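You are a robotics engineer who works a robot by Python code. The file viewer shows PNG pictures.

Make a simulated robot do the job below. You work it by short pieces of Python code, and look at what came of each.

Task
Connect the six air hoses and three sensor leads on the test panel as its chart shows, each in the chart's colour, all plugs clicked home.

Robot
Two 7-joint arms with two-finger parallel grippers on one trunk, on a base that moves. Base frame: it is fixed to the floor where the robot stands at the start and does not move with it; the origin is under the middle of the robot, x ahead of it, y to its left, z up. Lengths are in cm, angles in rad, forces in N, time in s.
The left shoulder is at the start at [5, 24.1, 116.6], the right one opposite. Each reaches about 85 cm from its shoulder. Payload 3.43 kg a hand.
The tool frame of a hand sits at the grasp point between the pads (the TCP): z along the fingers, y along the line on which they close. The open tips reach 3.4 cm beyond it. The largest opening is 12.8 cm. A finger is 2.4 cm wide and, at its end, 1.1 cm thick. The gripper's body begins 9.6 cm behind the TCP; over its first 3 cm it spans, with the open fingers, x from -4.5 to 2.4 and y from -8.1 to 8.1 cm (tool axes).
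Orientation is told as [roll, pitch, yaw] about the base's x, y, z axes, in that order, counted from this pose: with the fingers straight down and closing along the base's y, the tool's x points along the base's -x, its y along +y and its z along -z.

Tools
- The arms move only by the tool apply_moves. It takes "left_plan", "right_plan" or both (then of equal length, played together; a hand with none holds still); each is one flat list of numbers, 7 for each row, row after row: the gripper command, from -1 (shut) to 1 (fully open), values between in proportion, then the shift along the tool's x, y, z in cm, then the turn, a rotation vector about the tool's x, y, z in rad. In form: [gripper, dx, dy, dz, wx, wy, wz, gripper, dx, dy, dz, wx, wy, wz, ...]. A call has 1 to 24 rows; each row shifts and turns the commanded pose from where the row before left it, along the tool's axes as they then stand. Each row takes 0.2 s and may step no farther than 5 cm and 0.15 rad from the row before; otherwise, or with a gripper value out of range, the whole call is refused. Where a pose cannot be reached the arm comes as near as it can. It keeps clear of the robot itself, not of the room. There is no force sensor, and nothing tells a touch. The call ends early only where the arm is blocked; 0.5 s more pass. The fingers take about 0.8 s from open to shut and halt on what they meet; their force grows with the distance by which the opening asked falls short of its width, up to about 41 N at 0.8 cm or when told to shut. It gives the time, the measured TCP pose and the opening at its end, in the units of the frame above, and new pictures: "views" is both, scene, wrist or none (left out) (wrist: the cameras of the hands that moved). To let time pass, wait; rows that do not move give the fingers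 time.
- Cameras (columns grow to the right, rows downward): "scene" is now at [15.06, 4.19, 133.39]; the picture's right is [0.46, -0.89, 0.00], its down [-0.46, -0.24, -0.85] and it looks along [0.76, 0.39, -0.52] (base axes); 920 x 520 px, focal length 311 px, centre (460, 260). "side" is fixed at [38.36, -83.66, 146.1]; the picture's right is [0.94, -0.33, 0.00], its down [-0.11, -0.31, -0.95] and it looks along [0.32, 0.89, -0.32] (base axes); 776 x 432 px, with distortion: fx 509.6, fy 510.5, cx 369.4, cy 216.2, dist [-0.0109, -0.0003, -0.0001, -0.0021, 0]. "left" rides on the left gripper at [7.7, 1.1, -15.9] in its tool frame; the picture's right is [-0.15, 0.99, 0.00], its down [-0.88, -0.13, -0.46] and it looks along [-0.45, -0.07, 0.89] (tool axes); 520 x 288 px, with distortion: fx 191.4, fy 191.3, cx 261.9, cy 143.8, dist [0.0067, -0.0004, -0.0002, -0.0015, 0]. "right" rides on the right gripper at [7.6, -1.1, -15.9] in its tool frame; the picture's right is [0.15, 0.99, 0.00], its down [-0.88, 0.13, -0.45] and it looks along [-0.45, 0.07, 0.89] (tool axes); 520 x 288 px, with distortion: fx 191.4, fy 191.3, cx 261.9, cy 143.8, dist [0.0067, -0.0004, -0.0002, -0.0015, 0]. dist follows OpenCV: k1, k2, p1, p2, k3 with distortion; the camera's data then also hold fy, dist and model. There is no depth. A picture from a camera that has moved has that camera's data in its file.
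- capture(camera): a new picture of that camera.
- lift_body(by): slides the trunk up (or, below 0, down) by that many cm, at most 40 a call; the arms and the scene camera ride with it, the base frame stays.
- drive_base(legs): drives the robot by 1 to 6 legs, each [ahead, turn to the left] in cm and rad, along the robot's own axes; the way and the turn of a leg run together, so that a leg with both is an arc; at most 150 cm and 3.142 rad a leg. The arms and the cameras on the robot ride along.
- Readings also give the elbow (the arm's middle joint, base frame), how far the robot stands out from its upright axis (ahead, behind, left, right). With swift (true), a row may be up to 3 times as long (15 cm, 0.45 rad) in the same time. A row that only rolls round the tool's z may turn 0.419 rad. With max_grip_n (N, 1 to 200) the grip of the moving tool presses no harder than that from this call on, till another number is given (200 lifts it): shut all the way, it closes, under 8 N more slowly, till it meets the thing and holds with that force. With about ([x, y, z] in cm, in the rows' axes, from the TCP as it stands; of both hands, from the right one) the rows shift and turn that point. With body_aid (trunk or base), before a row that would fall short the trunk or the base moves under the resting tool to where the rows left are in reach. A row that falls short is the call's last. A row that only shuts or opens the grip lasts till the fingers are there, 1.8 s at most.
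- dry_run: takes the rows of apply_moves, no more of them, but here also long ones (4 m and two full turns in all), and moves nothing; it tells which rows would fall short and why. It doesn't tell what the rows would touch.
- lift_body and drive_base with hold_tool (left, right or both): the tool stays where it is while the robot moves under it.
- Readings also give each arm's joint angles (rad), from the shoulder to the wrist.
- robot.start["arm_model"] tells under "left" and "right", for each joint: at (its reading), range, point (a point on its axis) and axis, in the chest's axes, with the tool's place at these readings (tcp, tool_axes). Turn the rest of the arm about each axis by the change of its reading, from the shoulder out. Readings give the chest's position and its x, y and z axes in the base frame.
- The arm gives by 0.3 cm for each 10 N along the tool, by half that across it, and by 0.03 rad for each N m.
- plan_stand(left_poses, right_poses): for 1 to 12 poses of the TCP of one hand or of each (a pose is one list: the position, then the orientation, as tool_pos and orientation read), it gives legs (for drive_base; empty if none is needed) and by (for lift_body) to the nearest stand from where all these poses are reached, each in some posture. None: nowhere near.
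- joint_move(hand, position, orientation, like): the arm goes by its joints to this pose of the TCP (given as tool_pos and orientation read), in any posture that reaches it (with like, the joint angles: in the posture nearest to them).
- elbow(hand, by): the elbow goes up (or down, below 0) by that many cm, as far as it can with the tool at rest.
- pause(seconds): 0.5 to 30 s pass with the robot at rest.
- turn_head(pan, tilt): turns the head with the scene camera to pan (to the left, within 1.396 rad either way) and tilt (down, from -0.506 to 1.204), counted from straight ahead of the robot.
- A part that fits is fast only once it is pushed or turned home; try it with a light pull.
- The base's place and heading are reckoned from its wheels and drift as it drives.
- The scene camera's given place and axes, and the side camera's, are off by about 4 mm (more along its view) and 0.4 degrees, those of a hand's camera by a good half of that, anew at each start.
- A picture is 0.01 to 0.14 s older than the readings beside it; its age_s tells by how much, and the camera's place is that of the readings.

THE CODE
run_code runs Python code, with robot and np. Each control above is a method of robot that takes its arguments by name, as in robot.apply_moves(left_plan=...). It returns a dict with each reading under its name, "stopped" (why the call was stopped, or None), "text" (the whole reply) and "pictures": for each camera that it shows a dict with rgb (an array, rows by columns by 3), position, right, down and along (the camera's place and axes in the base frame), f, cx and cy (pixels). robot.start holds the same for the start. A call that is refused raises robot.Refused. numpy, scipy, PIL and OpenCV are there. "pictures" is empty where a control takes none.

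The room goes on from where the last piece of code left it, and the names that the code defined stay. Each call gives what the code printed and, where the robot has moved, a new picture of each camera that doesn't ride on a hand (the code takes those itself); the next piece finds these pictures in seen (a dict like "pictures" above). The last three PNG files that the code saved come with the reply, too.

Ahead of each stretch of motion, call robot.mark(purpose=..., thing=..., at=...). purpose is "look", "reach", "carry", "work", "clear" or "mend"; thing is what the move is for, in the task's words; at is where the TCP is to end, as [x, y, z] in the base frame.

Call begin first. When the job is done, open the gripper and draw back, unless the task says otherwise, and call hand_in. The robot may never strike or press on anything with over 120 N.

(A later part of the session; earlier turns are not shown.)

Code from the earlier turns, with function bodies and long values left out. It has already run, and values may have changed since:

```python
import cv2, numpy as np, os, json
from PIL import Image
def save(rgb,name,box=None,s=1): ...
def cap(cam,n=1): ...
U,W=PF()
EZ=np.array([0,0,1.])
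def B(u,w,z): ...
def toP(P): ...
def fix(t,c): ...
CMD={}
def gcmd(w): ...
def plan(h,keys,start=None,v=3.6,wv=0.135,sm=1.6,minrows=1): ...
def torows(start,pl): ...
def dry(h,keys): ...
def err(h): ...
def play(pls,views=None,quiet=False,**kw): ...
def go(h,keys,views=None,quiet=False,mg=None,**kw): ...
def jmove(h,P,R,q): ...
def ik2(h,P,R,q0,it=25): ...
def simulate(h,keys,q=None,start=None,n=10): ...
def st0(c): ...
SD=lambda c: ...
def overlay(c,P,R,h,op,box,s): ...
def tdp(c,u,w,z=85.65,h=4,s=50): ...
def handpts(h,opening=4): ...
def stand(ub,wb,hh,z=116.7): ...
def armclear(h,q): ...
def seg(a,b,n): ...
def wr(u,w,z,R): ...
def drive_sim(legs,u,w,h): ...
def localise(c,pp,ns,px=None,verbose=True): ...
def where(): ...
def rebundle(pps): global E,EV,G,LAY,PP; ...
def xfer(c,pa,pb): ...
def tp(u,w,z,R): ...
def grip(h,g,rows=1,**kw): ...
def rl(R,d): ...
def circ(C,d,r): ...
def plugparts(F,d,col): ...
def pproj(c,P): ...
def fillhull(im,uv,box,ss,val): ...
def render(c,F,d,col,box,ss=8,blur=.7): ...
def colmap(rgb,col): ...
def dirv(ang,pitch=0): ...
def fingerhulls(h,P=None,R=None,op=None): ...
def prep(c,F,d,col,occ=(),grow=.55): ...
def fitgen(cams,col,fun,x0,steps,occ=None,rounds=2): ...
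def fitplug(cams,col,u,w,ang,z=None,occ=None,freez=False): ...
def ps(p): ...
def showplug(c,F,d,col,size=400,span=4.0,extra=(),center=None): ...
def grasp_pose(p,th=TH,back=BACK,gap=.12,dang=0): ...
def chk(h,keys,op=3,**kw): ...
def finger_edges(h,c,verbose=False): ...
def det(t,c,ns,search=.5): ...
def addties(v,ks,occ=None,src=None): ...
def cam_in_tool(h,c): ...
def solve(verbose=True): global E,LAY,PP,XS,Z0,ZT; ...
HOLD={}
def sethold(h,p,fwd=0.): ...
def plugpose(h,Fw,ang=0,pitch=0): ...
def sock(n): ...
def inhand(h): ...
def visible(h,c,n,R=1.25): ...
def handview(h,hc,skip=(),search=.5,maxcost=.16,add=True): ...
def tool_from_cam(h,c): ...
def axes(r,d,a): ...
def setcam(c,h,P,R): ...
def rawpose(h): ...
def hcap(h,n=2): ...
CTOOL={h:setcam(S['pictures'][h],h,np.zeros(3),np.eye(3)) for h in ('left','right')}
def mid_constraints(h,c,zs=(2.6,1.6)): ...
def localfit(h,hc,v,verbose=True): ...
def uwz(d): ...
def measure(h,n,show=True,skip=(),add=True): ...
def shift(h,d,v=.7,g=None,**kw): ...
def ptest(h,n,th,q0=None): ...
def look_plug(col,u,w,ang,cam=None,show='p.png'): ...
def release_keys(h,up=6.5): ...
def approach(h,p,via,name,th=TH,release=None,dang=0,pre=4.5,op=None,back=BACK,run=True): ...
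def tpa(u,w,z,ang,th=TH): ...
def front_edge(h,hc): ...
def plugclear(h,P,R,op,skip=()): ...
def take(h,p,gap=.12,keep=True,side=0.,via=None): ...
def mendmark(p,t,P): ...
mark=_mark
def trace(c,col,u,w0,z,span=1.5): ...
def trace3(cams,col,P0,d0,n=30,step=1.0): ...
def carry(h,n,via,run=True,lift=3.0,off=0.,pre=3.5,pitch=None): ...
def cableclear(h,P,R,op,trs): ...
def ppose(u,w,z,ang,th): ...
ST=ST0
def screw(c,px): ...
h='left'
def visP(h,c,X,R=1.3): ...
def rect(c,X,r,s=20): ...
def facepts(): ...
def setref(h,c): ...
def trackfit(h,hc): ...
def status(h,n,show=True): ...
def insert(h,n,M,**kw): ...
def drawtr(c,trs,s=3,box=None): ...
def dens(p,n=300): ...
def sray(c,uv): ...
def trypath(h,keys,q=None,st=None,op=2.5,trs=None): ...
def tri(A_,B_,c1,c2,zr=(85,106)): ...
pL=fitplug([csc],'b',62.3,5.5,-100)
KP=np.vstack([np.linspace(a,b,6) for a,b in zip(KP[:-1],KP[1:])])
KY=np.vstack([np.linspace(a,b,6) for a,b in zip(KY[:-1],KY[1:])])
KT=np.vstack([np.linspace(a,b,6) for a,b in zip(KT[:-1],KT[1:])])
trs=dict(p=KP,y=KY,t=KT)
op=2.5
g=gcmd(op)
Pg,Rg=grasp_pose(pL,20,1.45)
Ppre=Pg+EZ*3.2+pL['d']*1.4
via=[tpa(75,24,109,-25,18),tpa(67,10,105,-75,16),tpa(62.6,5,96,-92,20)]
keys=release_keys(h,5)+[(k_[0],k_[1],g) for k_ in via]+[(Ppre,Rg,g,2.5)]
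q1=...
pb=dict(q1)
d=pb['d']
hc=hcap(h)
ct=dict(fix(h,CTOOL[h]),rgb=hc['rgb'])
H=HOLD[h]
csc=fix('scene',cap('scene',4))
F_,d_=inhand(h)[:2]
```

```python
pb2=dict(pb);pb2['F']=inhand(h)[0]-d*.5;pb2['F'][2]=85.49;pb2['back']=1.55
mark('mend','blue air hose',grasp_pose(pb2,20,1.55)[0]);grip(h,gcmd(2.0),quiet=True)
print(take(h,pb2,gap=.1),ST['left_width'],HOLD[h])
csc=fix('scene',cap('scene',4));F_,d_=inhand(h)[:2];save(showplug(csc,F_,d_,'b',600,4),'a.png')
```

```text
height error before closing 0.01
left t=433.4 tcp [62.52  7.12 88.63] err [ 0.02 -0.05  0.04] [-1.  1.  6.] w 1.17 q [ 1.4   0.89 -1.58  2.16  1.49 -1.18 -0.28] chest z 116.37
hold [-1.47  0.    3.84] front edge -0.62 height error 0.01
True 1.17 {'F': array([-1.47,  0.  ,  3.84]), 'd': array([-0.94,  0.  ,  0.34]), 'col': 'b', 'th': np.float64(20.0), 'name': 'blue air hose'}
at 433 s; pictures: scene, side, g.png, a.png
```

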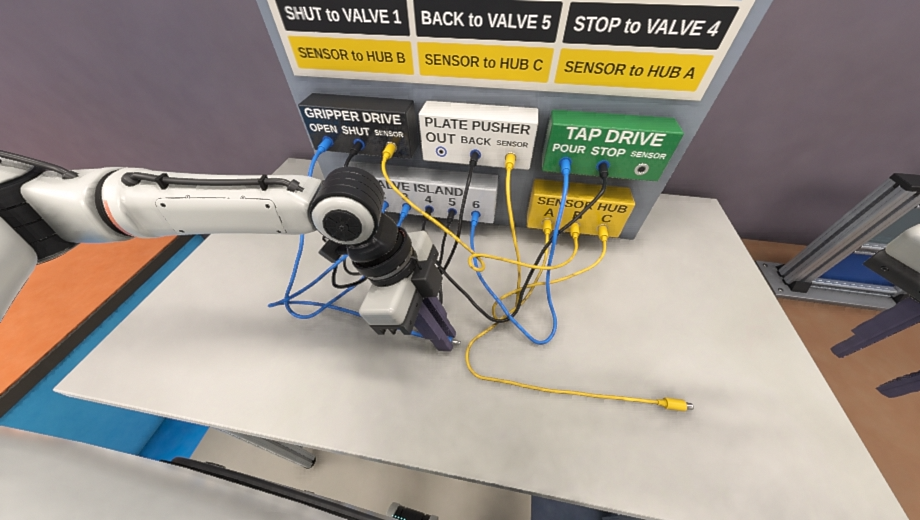

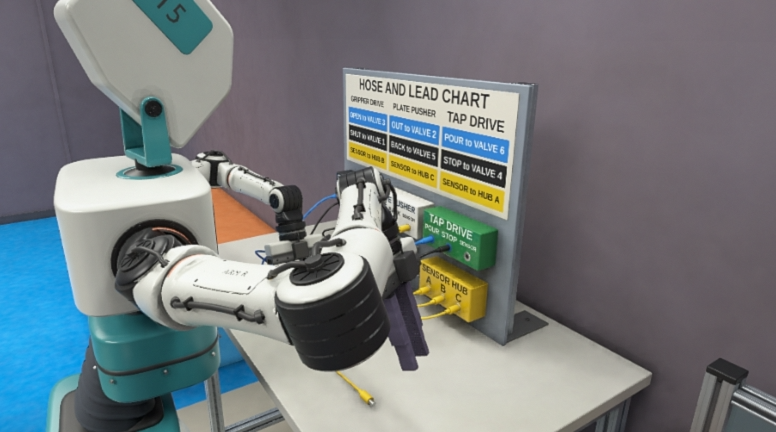

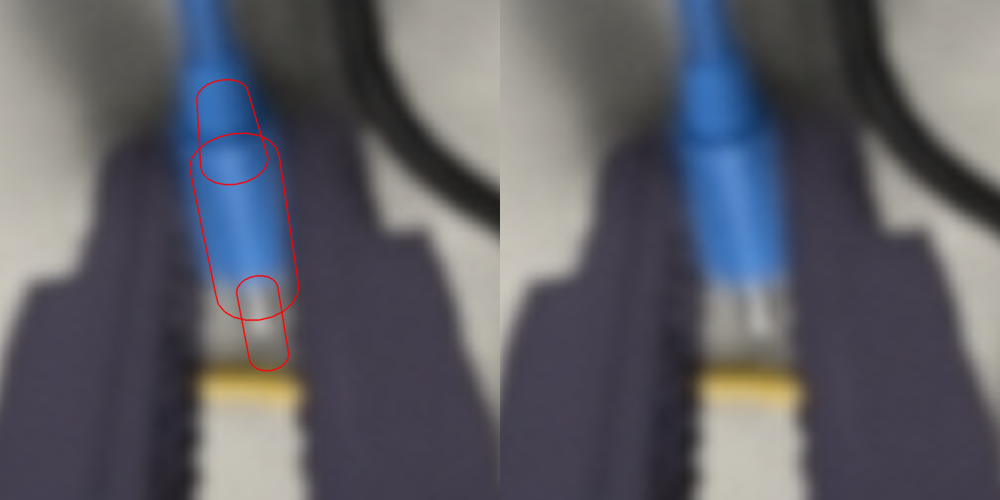

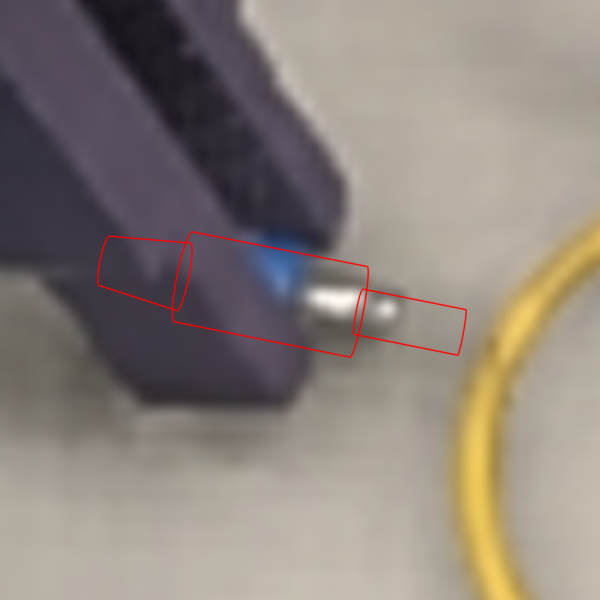

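```python
P,R=CMD[h];keys=[(P-U*2+EZ*.6+W*.5,R,None,1.5),(P-U*4+W*1.0,R,None,1.5)]
if chk(h,keys,1.2):
    mark('mend','blue air hose',keys[-1][0]);go(h,keys);grip(h,gcmd(2.2),quiet=True)
    hc=hcap(h);c=fix(h,hc);F_=inhand(h)[0]-d*(1.2+.6);u_,w_=toP(F_)[:2]
    q1=fitplug([c],'b',u_,w_,-92,occ=[fingerhulls(h)]);print(u_,w_,ps(q1))
    csc=fix('scene',cap('scene',3))
    big=np.array(Image.fromarray(hc['rgb']).resize((1300,720),Image.BICUBIC))
    save(np.vstack([big,np.hstack([showplug(csc,q1['F'],q1['d'],'b',650,4.5),showplug(c,q1['F'],q1['d'],'b',650,4.5)])]),'p.png')
```

```text
rows 5 clear 17.7 q [ 1.39  0.96 -1.59  2.32  1.44 -1.17 -0.19] margin 0.20 err 0.00
left t=434.9 tcp [58.56  8.11 88.73] err [ 0.06 -0.06  0.14] [ 4. -1.  3.] w 1.16 q [ 1.4   0.96 -1.6   2.31  1.44 -1.17 -0.19] chest z 116.57
58.57796891597197 7.2095764486555245 b u=58.69 w=7.58 z=85.49 ang=-115.7 score=0.987
at 436 s; pictures: scene, side, p.png
```

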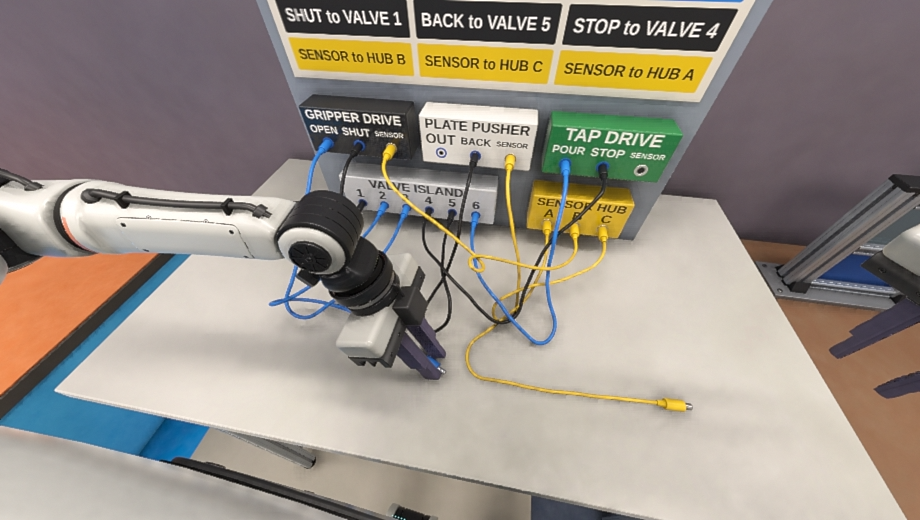

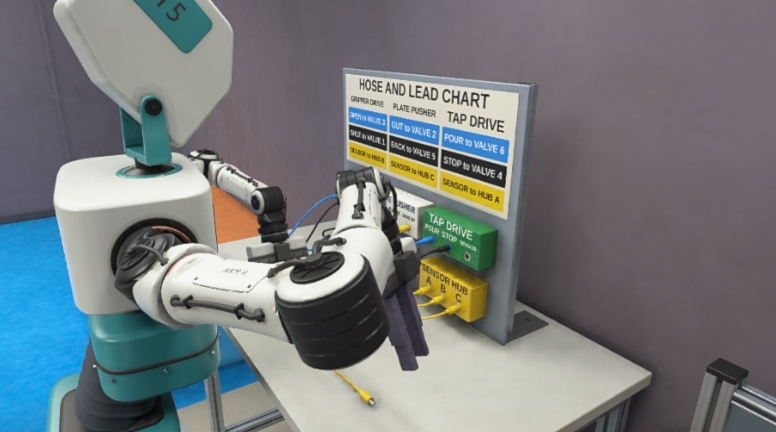

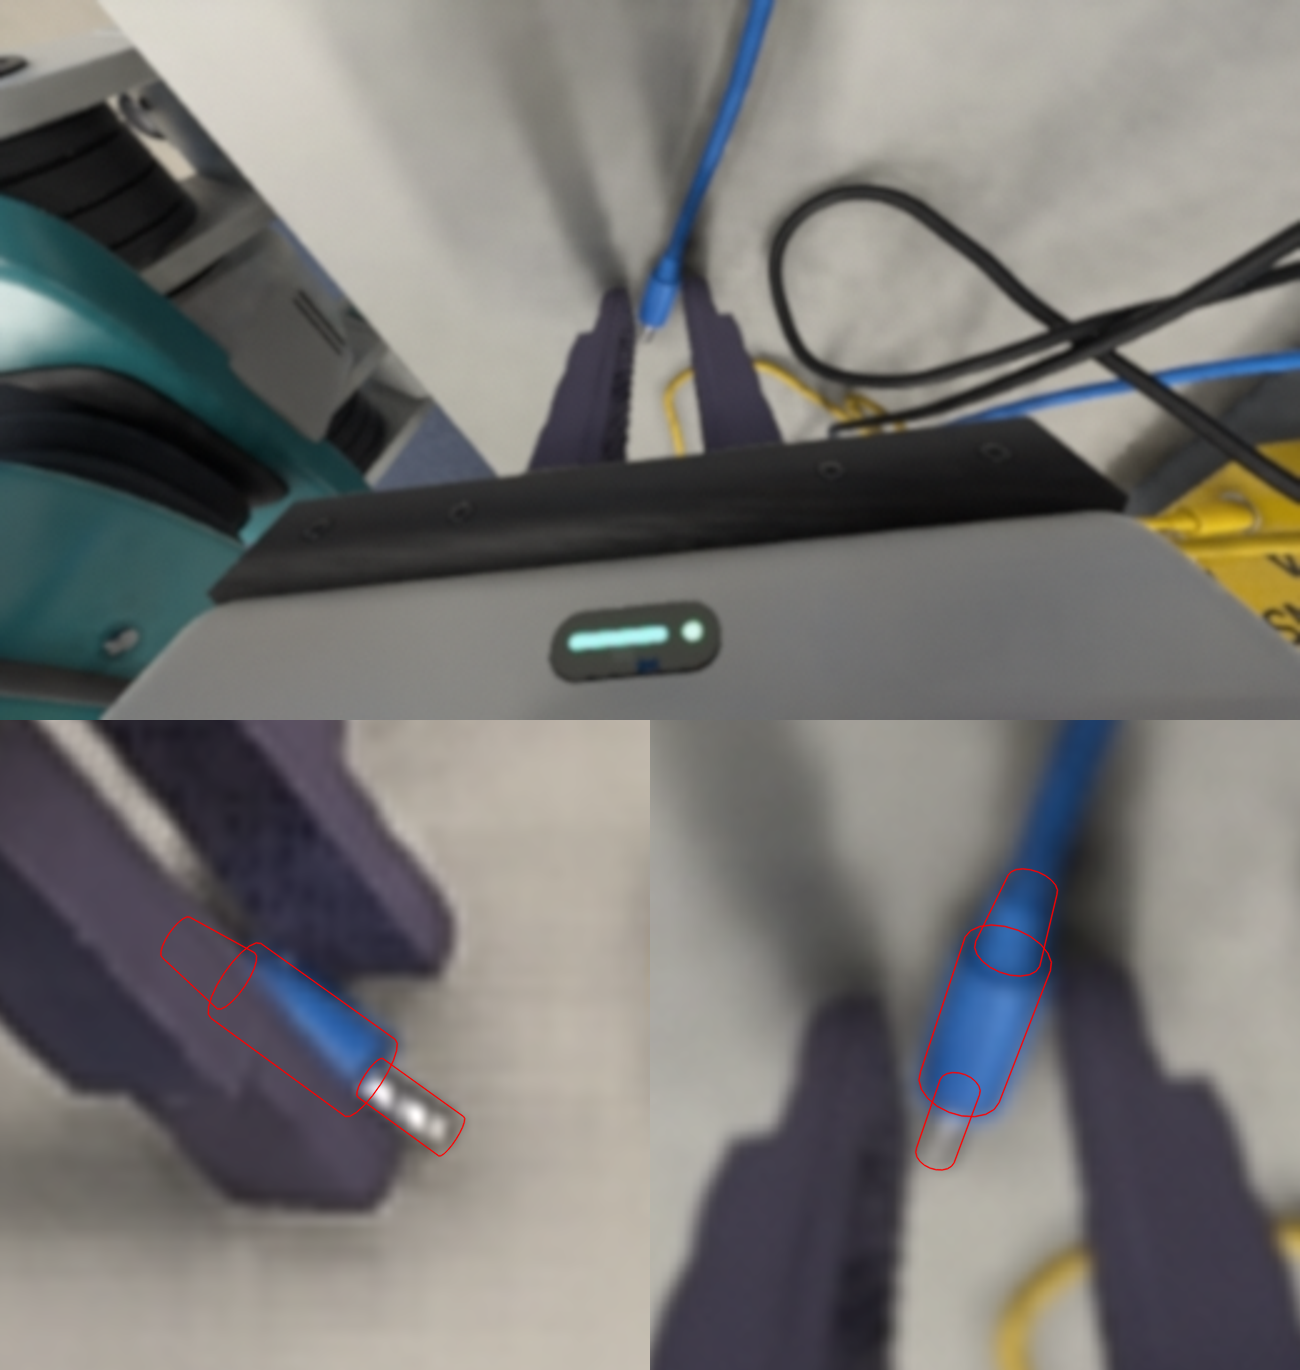

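```python
pb=dict(q1);pb.update(th=20,dang=5,back=1.55,name='blue air hose')
mark('mend','blue air hose',grasp_pose(pb,20,1.55,.1,5)[0])
print(take(h,pb,gap=.1),ST['left_width'],HOLD[h])
csc=fix('scene',cap('scene',4));F_,d_=inhand(h)[:2];save(showplug(csc,F_,d_,'b',600,4),'a.png')
```

```text
height error before closing 0.06
left t=437.5 tcp [59.28  9.02 88.67] err [0.02 0.04 0.08] [ 4. -2.  3.] w 1.15 q [ 1.4   0.94 -1.58  2.19  1.61 -1.22 -0.64] chest z 116.57
hold [-1.48  0.    3.86] front edge 0.06 height error 0.05
True 1.15 {'F': array([-1.51,  0.  ,  3.88]), 'd': array([-0.94,  0.  ,  0.34]), 'col': 'b', 'th': np.float64(19.999999999999996), 'name': 'blue air hose'}
at 438 s; pictures: scene, side, g.png, a.png
```

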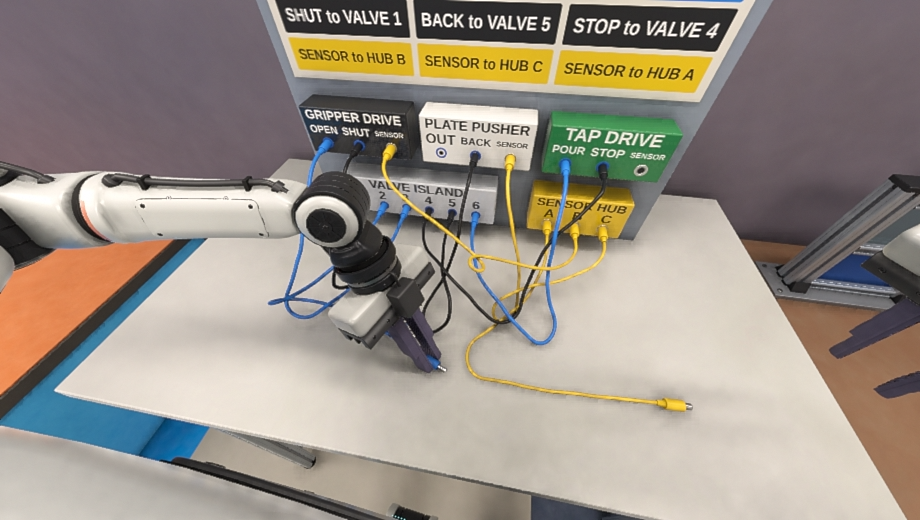

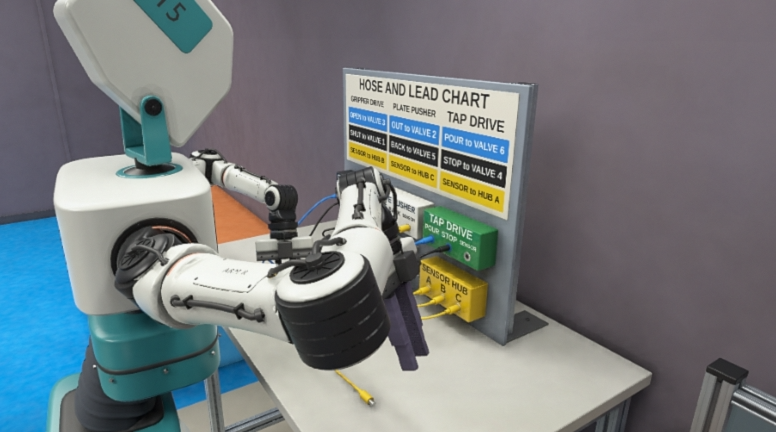

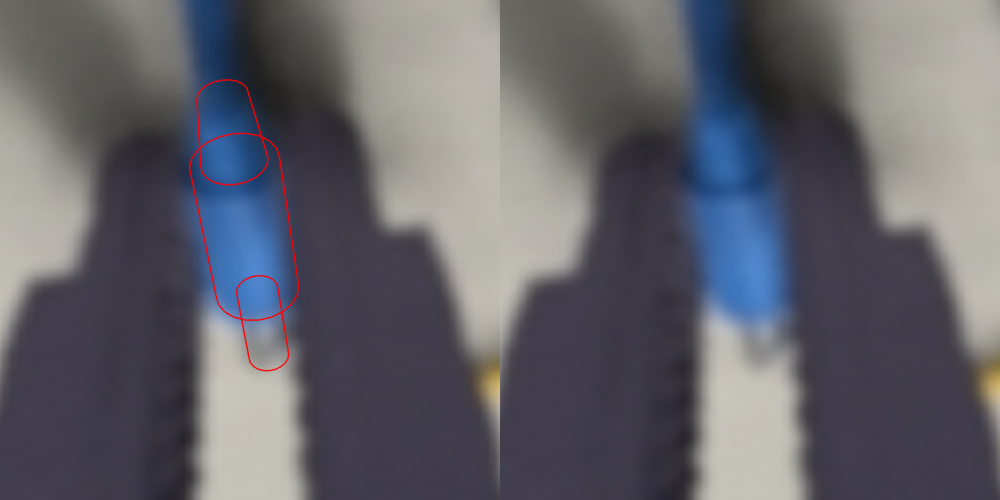

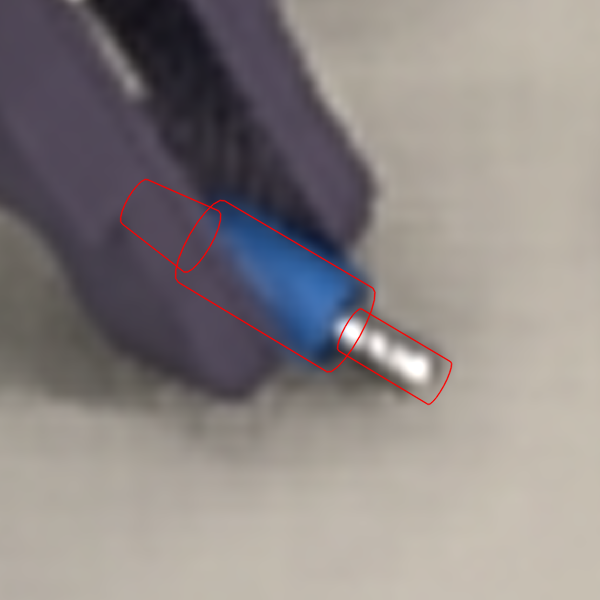

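```python
via=[(58.7,6.5,92,-109),(61,6.5,100,-98),(68.5,8.5,106,-58),(76,10.8,106.3,-14)];pit=[0,-3,-7,-4]
P,R=CMD[h];k=plugpose(h,sock('P1')-U*2.4)
keys=[(P+EZ*2,R)]+[plugpose(h,B(*v[:3]),v[3],pt) for v,pt in zip(via,pit)]+[(k[0]-U*3.5+EZ*.3,k[1]),k]
q,_=trypath(h,keys,op=1.2,trs=trs)
M=carry(h,'P1',via,lift=2,pitch=pit)
```

```text
[58.8  7.9 87.4] [ 1.44  0.95 -1.56  2.21  1.65 -1.25 -0.63] margin 0.3 0.0 elbow [ 53.  45. 114.] arm 19.5 cable 0.0
[59.2  8.  91.9] [ 1.52  0.95 -1.49  2.21  1.76 -1.33 -0.58] margin 0.3 0.0 elbow [ 53.  45. 116.] arm 20.2 cable 1.0
[ 61.2   8.1 100. ] [ 1.71  0.9  -1.4   2.15  1.91 -1.48 -0.35] margin 0.3 0.0 elbow [ 54.  44. 120.] arm 23.6 cable 3.3
[ 67.7   9.8 106.1] [ 1.93  0.82 -1.46  1.97  1.89 -1.59  0.27] margin 0.37 0.0 elbow [ 55.  42. 125.] arm 22.1 cable 6.6
[ 74.5  11.2 106.3] [ 2.02  0.73 -1.61  1.85  1.73 -1.56  0.97] margin 0.43 0.0 elbow [ 56.  40. 127.] arm 19.3 cable 6.7
[ 79.   11.2 104.2] [ 1.98  0.65 -1.68  1.78  1.59 -1.51  1.19] margin 0.45 0.0 elbow [ 57.  38. 127.] arm 16.7 cable 3.9
[ 82.5  11.2 103.9] [ 1.95  0.6  -1.69  1.63  1.58 -1.49  1.1 ] margin 0.5 0.0 elbow [ 58.  37. 126.] arm 13.2 cable 3.9
plugs (3.3, 'P2') at the end (3.3, 'P2')
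rows 21 clear 2.9 q [ 1.95  0.6  -1.69  1.63  1.58 -1.49  1.1 ] margin 0.30 err 0.00
left t=442.1 tcp [ 81.3   11.31 107.17] err [-0.05  0.11  0.09] [ 4. -6.  6.] w 1.15 q [ 1.91  0.61 -1.64  1.64  1.54 -1.52  1.1 ] chest z 116.75
T3 0.09 [0.53 0.19]
local [ 0.08  0.07  0.08 -0.67  2.72 -1.21] res px 0.01
tip-socket [-0.98  0.14  0.1 ] dir [ 1.   -0.    0.01] | by readings [-1.11  0.02  0.09] | by cmd [-1. -0.  0.]
at 442 s; pictures: scene, side, m.png
```

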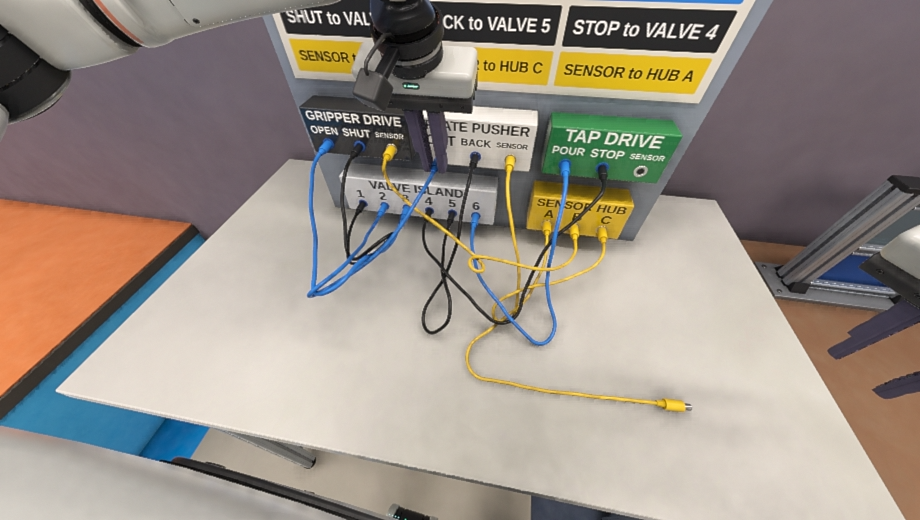

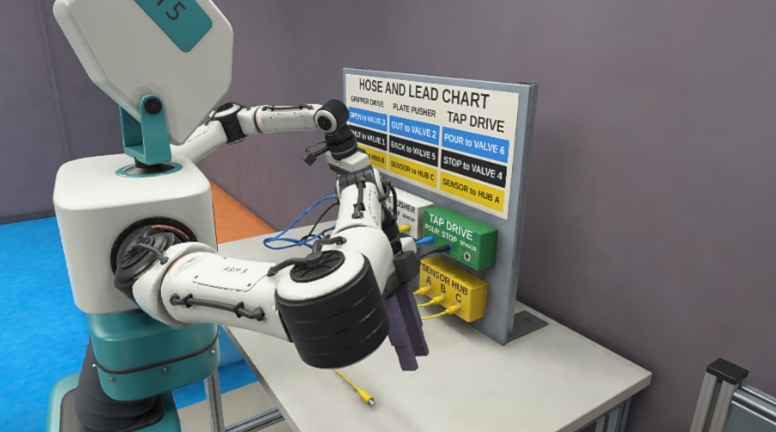

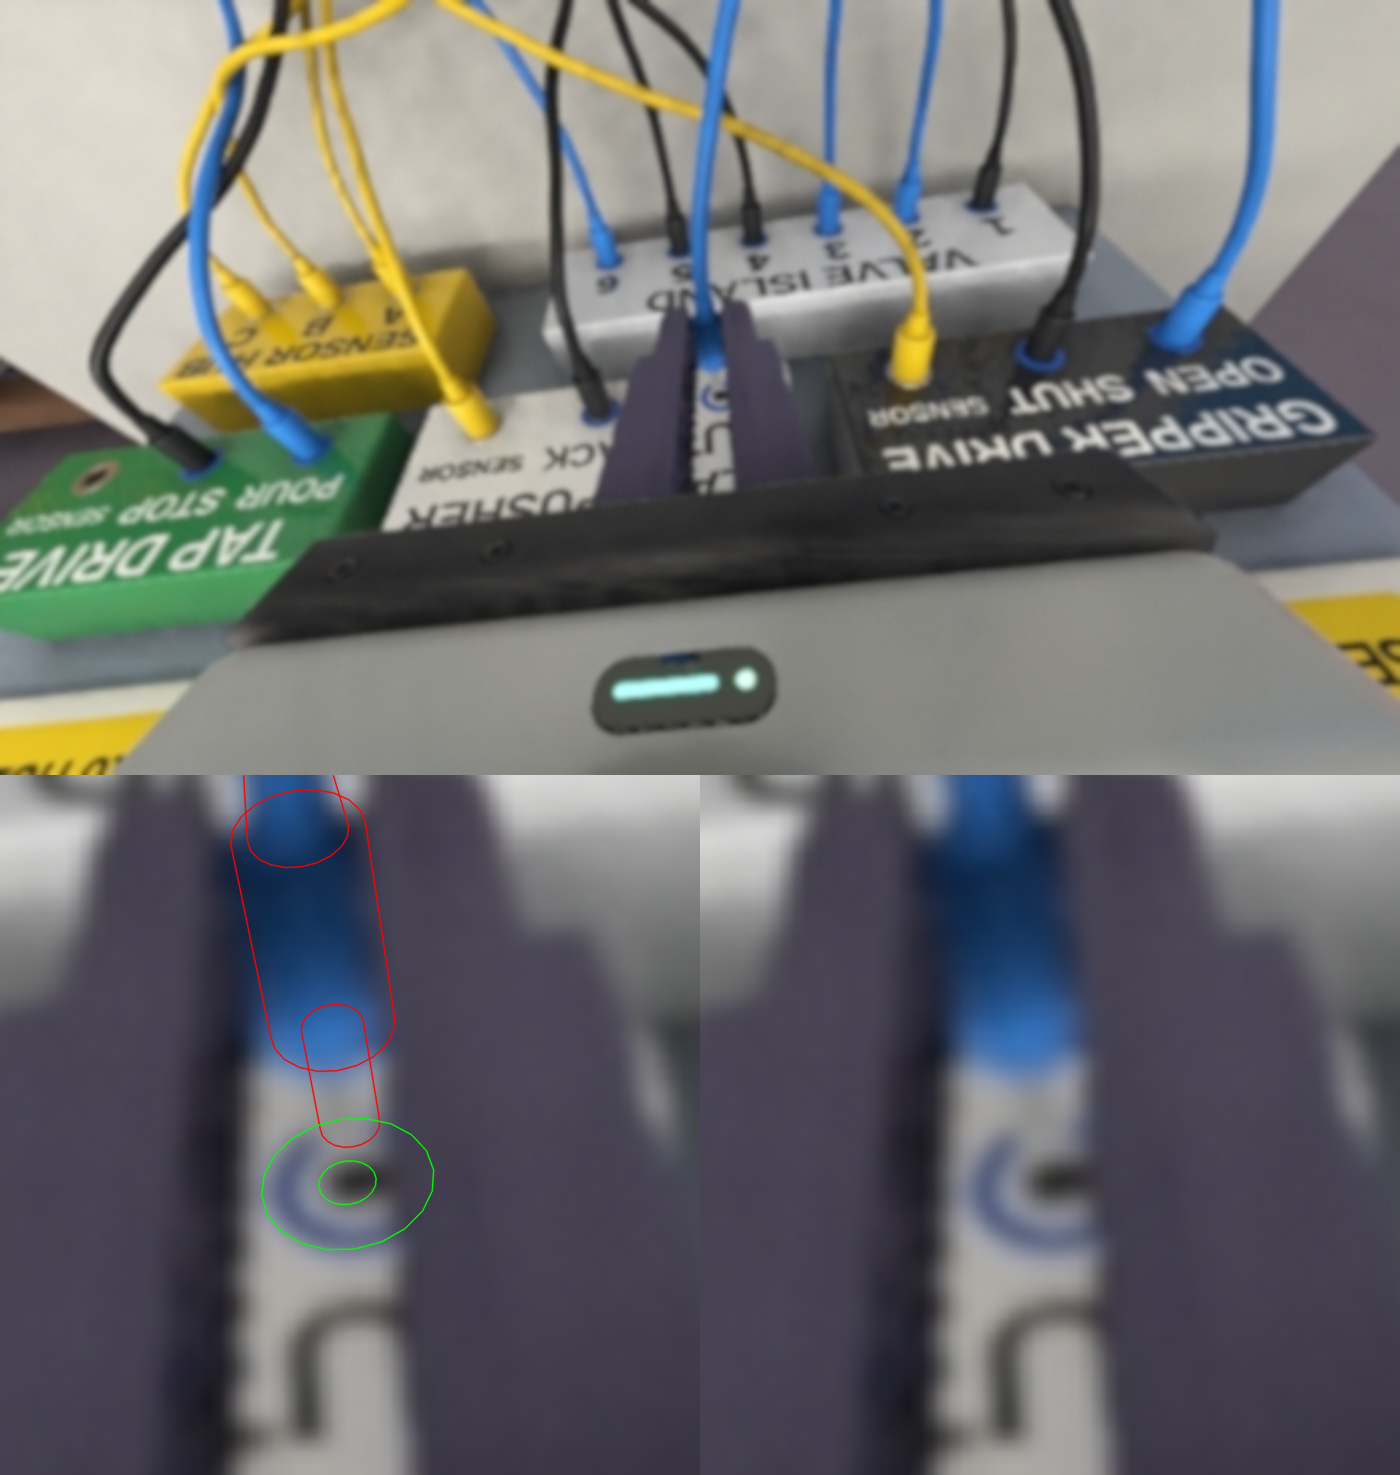

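```python
ok=insert(h,'P1',M,dw=.11)
csc=fix('scene',cap('scene',2));pT=look_plug('y',58.7,-26.5,-88,cam=csc)
```

```text
ref patches 38

tracked 32 median px 0.05 F-socket seen [ 0.11  0.15 -0.14] read [ 0.07  0.05 -0.15] cmd [ 0.88 -0.03 -0.1 ] rot err [-3. 15.  7.]

tracked 31 median px 0.05 F-socket seen [ 0.11  0.15 -0.15] read [ 0.15 -0.03 -0.12] cmd [-0.19 -0.03 -0.1 ] rot err [-0. -7.  4.]
P1 HOME AND HOLDS width 1.15
scene y u=58.51 w=-26.34 z=85.64 ang=-86.9 score=0.973
at 445 s; pictures: scene, side, i.png, p.png
```

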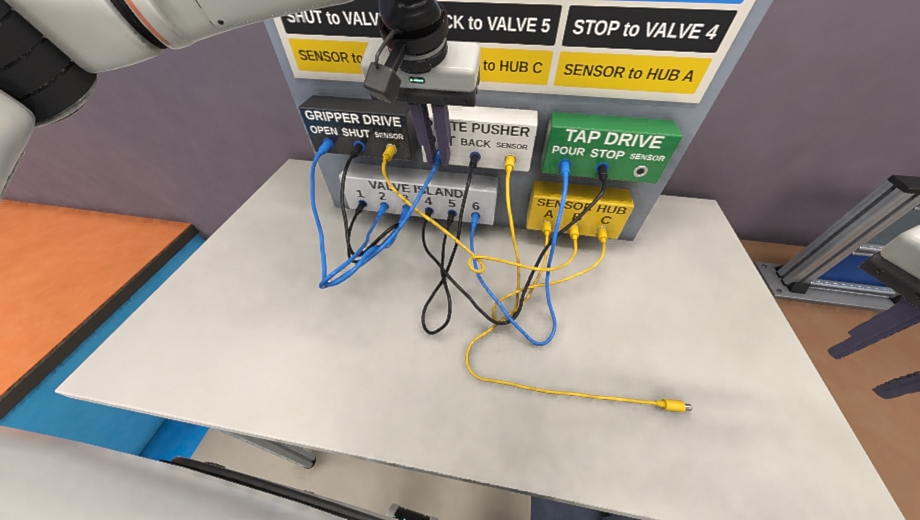

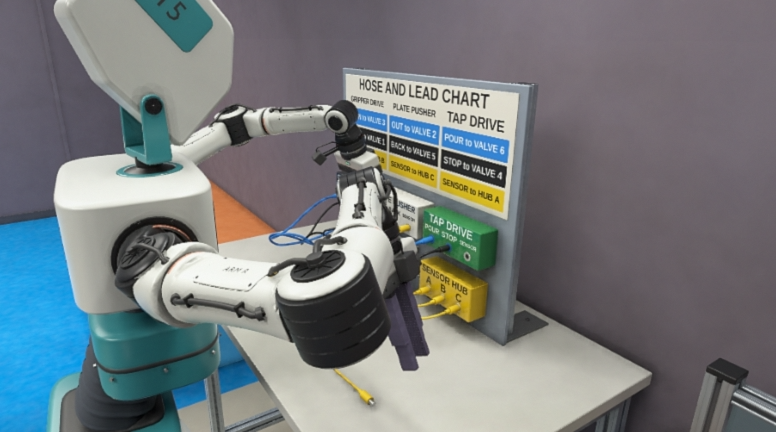

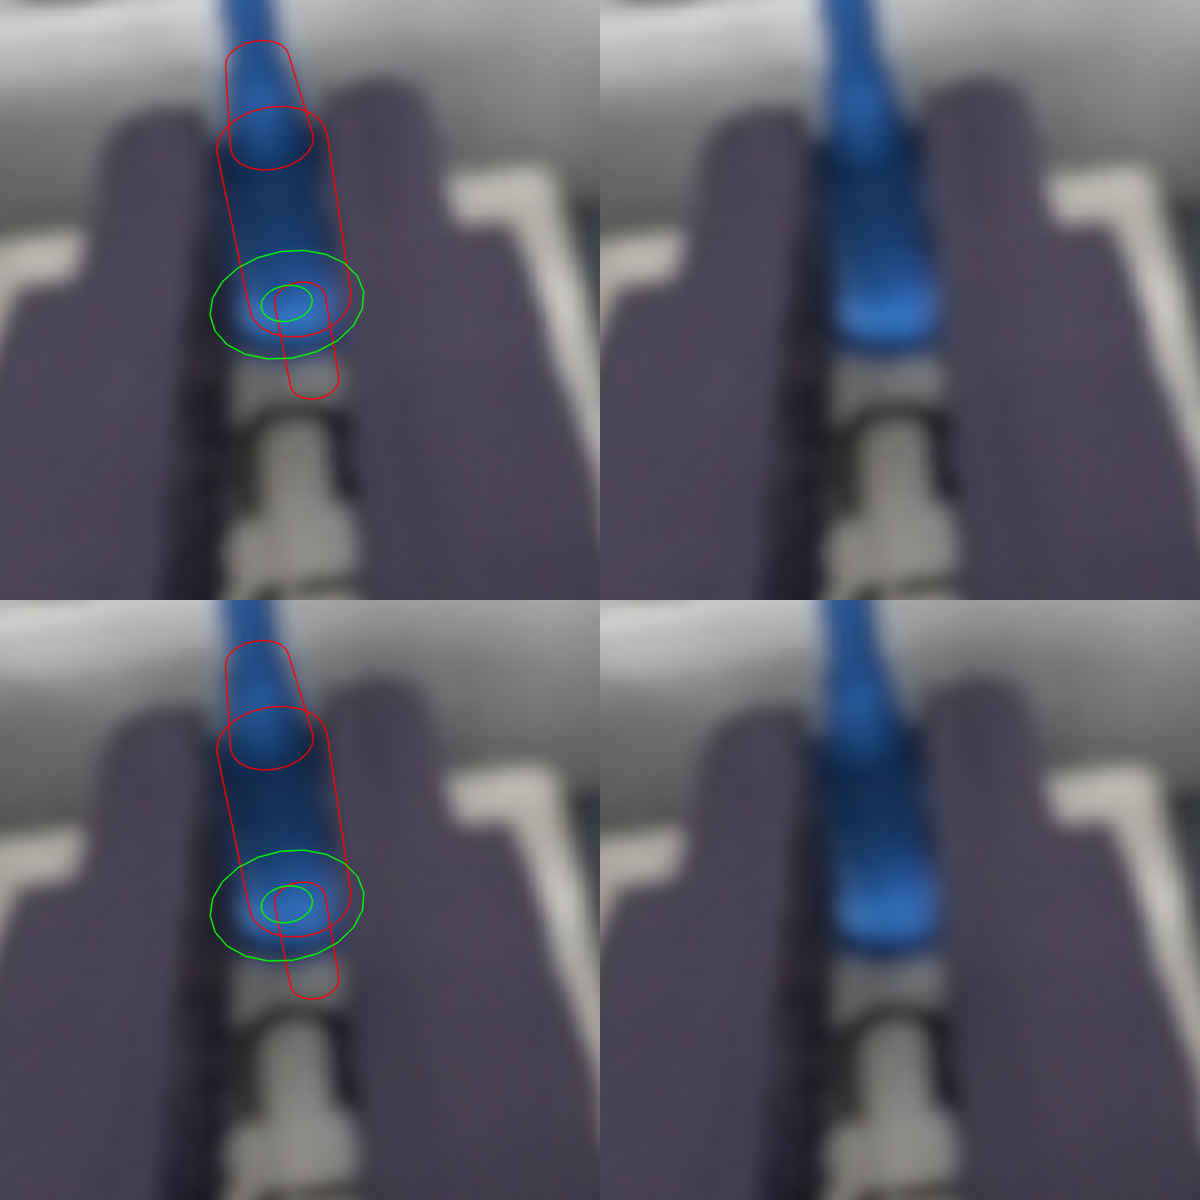

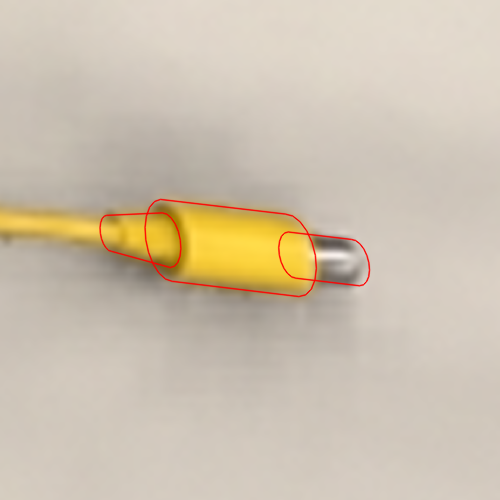

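```python
h='left';g=gcmd(3.2)
keys=release_keys(h,5)+[(*tpa(77,20,112,-10,20),None),(*tpa(70,42,109,-35,20),None)]
trypath(h,keys,op=3)
if chk(h,keys,3):
    mark('clear','blue air hose',keys[-1][0]);grip(h,gcmd(2.8),quiet=True);go(h,keys)
h='right'
print(toP(CMD[h][0]),uwz(CMD[h][1][:,2]),uwz(-CMD[h][1][:,0]),ST['right_joint angles'])
for dang in (0,12):
    Pg,Rg=grasp_pose(pT,20,1.5,dang=dang)
    k2=[(Pg-4.5*Rg[:,2],Rg),(Pg,Rg),tpa(60,-27,90,-82),tpa(68,-27,99,-50),tpa(76,-23,104,-12),tpa(85,-20.2,104,0)]
    trypath(h,k2,op=3);print(chk(h,[(*k_,None) for k_ in k2],3))
```

```text
[ 84.3  11.2 105.7] [ 1.92  0.57 -1.61  1.53  1.56 -1.55  1.03] margin 0.46 0.0 elbow [ 59.  36. 126.] arm 11.4 cable None
[ 83.   11.2 108.5] [ 2.    0.57 -1.64  1.54  1.62 -1.57  1.04] margin 0.44 0.0 elbow [ 58.  36. 128.] arm 12.7 cable None
[ 77.  20. 112.] [ 2.19  0.91 -1.7   1.79  1.77 -1.6   0.78] margin 0.41 0.0 elbow [ 51.  45. 129.] arm 18.6 cable None
[ 70.  42. 109.] [ 2.39  1.52 -1.84  1.72  1.81 -1.76 -0.26] margin 0.24 0.0 elbow [ 37.  53. 119.] arm 25.4 cable None
rows 14 clear 0.8 q [ 2.35  1.52 -1.8   1.72  1.81 -1.77 -0.26] margin 0.24 err 0.00
left t=448.6 tcp [ 69.18  42.8  112.42] err [0.13 0.13 0.23] [ 5. -5. -1.] w 2.85 q [ 1.96  1.52 -1.4   1.71  1.79 -1.78 -0.27] chest z 116.88
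[ 59.16 -37.19 102.91] [ 0.17 -0.3  -0.94] [ 0.45 -0.83  0.34] [2.157, 1.201, -1.895, 2.304, 1.559, -1.761, 2.033]
[ 58.4 -24.5  89.6] [ 2.04  0.54 -2.13  2.2   1.67 -1.45  2.96] margin 0.04 0.0 elbow [ 52. -42. 128.] arm 23.9 cable None
[ 58.5 -26.   85.4] [ 1.86  0.62 -2.1   2.19  1.49 -1.48  2.97] margin 0.03 0.0 elbow [ 52. -44. 123.] arm 23.5 cable None
[ 60. -27.  90.] [ 1.92  0.69 -2.01  2.2   1.55 -1.58  2.81] margin 0.05 0.0 elbow [ 51. -45. 125.] arm 23.2 cable None
[ 68. -27.  99.] [ 2.11  0.73 -1.94  2.05  1.61 -1.56  2.04] margin 0.27 0.0 elbow [ 48. -46. 129.] arm 23.1 cable None
[ 76. -23. 104.] [ 2.09  0.69 -1.83  1.81  1.64 -1.44  1.22] margin 0.46 0.0 elbow [ 49. -45. 129.] arm 19.5 cable None
[ 85.  -20.2 104. ] [ 1.98  0.5  -1.8   1.39  1.67 -1.36  0.81] margin 0.58 0.0 elbow [ 53. -40. 128.] arm 10.7 cable None
rows 21 clear 0.4 q [ 1.97  0.5  -1.8   1.39  1.67 -1.36  0.81] margin 0.03 err 0.00
True
[ 58.1 -24.6  89.6] [ 2.    0.59 -2.08  2.28  1.57 -1.48  2.83] margin 0.17 0.0 elbow [ 52. -43. 127.] arm 26.1 cable None
[ 58.5 -26.   85.4] [ 1.78  0.67 -2.03  2.26  1.38 -1.55  2.82] margin 0.17 0.0 elbow [ 52. -45. 121.] arm 25.4 cable None
[ 60. -27.  90.] [ 1.91  0.69 -2.    2.2   1.55 -1.59  2.8 ] margin 0.19 0.0 elbow [ 51. -45. 124.] arm 23.2 cable None
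[ 68. -27.  99.] [ 2.11  0.73 -1.94  2.05  1.61 -1.56  2.04] margin 0.27 0.0 elbow [ 48. -46. 129.] arm 23.1 cable None
[ 76. -23. 104.] [ 2.09  0.69 -1.83  1.81  1.64 -1.44  1.22] margin 0.46 0.0 elbow [ 49. -45. 129.] arm 19.5 cable None
[ 85.  -20.2 104. ] [ 1.98  0.5  -1.8   1.39  1.67 -1.36  0.81] margin 0.58 0.0 elbow [ 53. -40. 128.] arm 10.7 cable None
rows 21 clear 0.4 q [ 1.97  0.5  -1.8   1.39  1.67 -1.36  0.81] margin 0.17 err 0.00
True
at 449 s; pictures: scene, side
```

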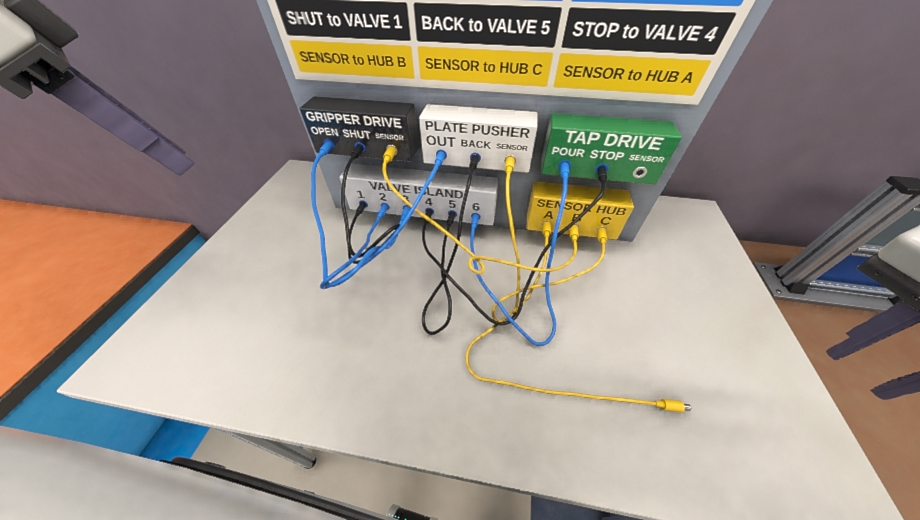

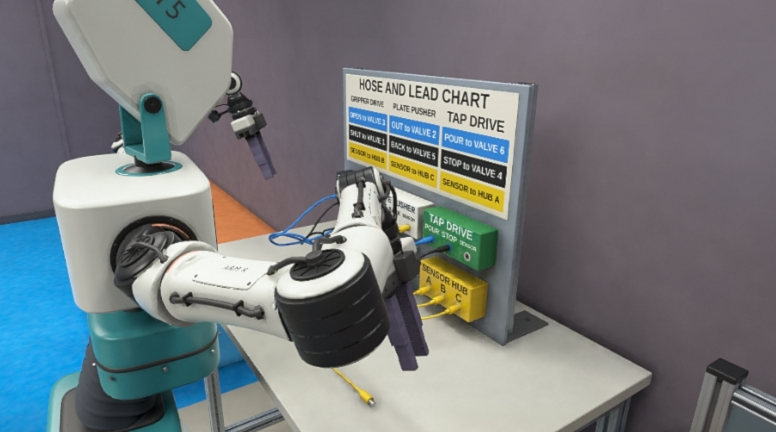

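```python
pb=approach(h,pT,[],'yellow sensor lead',th=20,dang=13,back=1.5)
```

```text
rows 7 clear 22.7 q [ 1.98  0.6  -2.07  2.29  1.56 -1.5   2.82] margin 0.17 err 0.00
right t=450.6 tcp [ 57.81 -23.31  92.65] err [ 0.06  0.13 -0.19] [ 0. -2.  0.] w 3.07 q [ 1.85  0.64 -1.94  2.29  1.51 -1.61  2.83] chest z 116.84
hand  y u=58.50 w=-26.38 z=85.64 ang=-87.4 score=0.981 diff [-0.02 -0.04  0.  ]
at 451 s; pictures: scene, side, p.png
```

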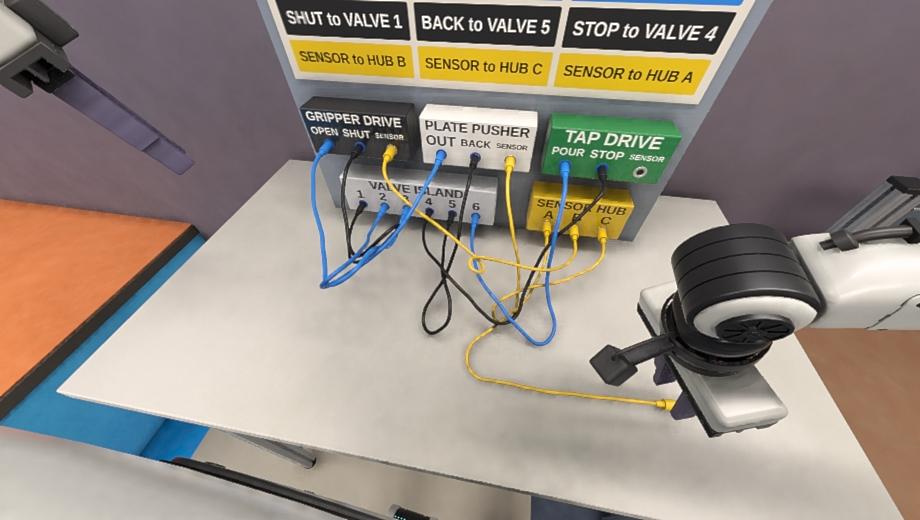

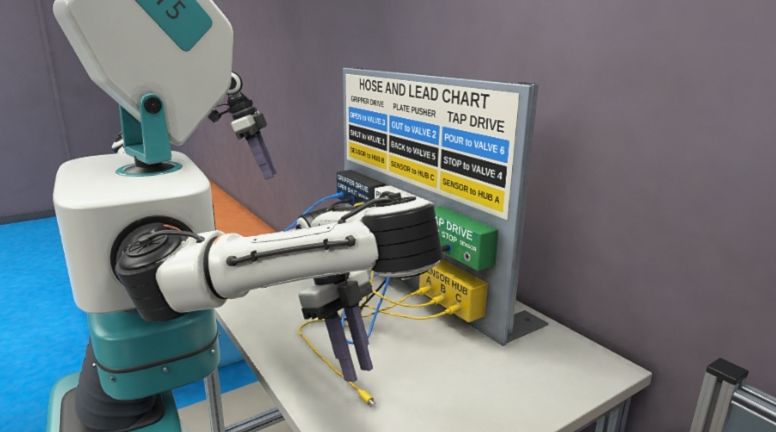

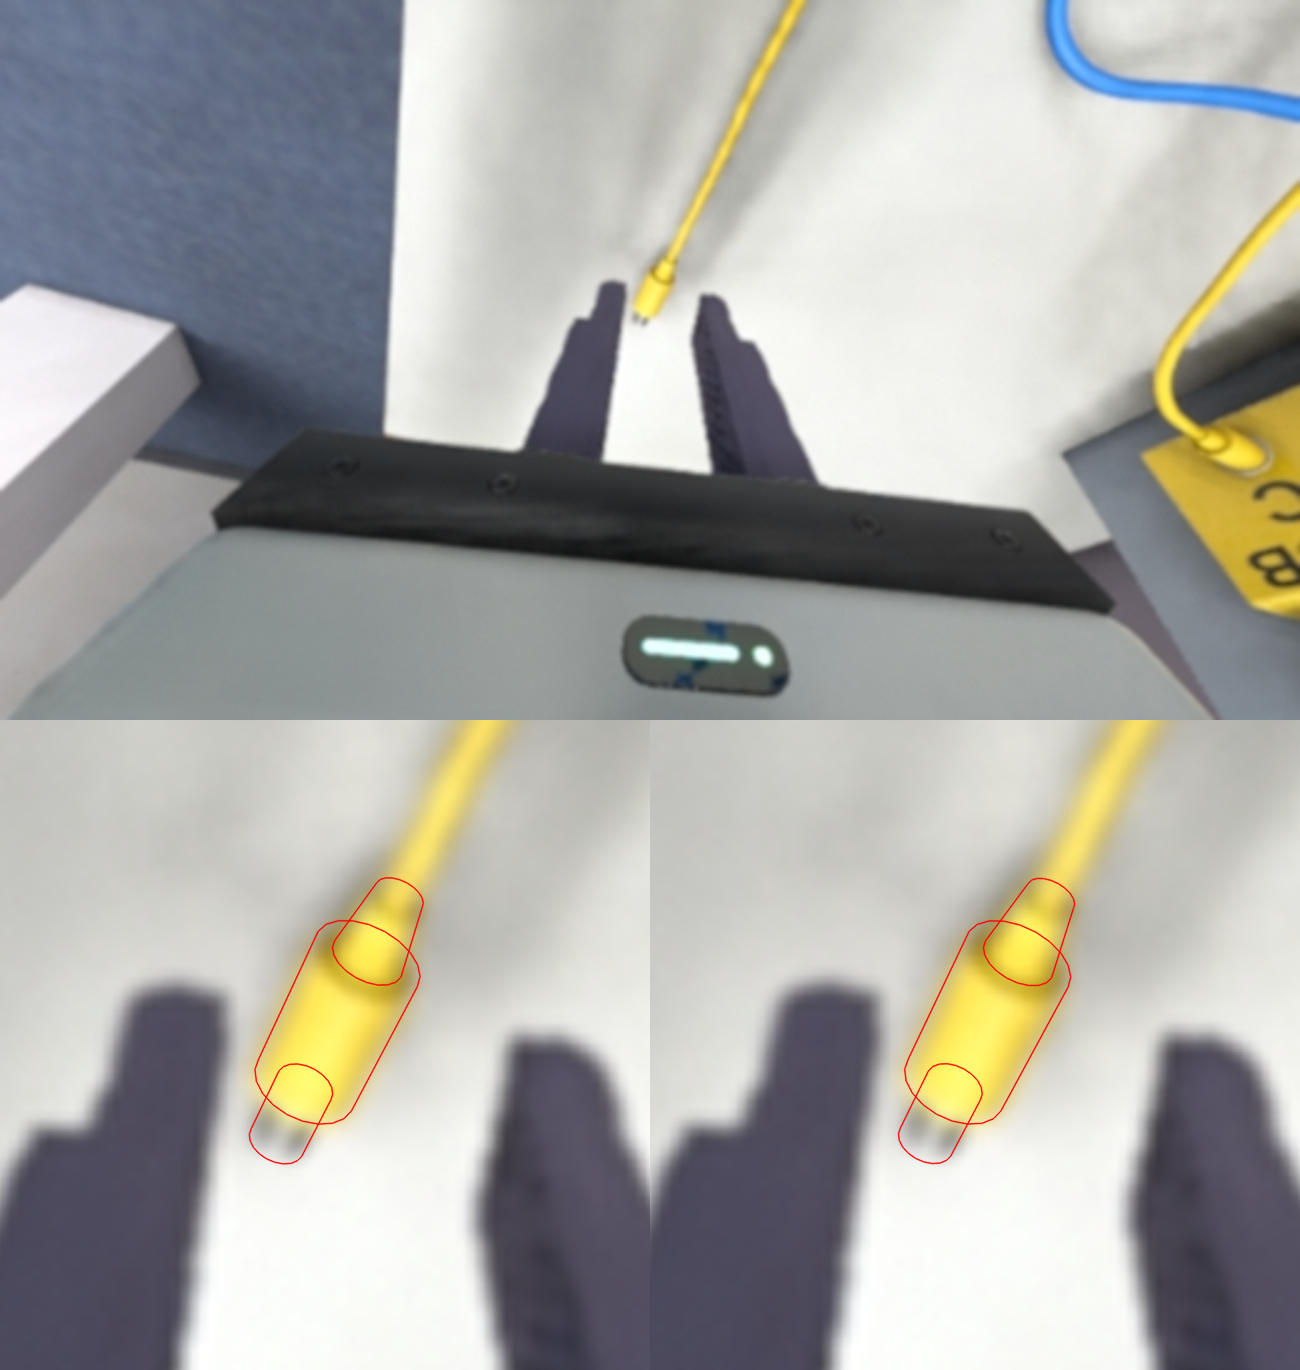

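```python
print(take(h,pb,gap=.12),ST['right_width'],HOLD[h])
```

```text
height error before closing 0.03
right t=452.8 tcp [ 58.22 -24.96  88.59] err [ 0.04  0.   -0.02] [ 0. -3. -2.] w 1.34 q [ 1.79  0.67 -2.03  2.27  1.38 -1.54  2.81] chest z 116.74
hold [-1.46  0.    3.71] front edge 0.08 height error 0.02
True 1.34 {'F': array([-1.51,  0.  ,  3.72]), 'd': array([-0.94,  0.  ,  0.34]), 'col': 'y', 'th': np.float64(20.0), 'name': 'yellow sensor lead'}
at 453 s; pictures: scene, side, g.png
```

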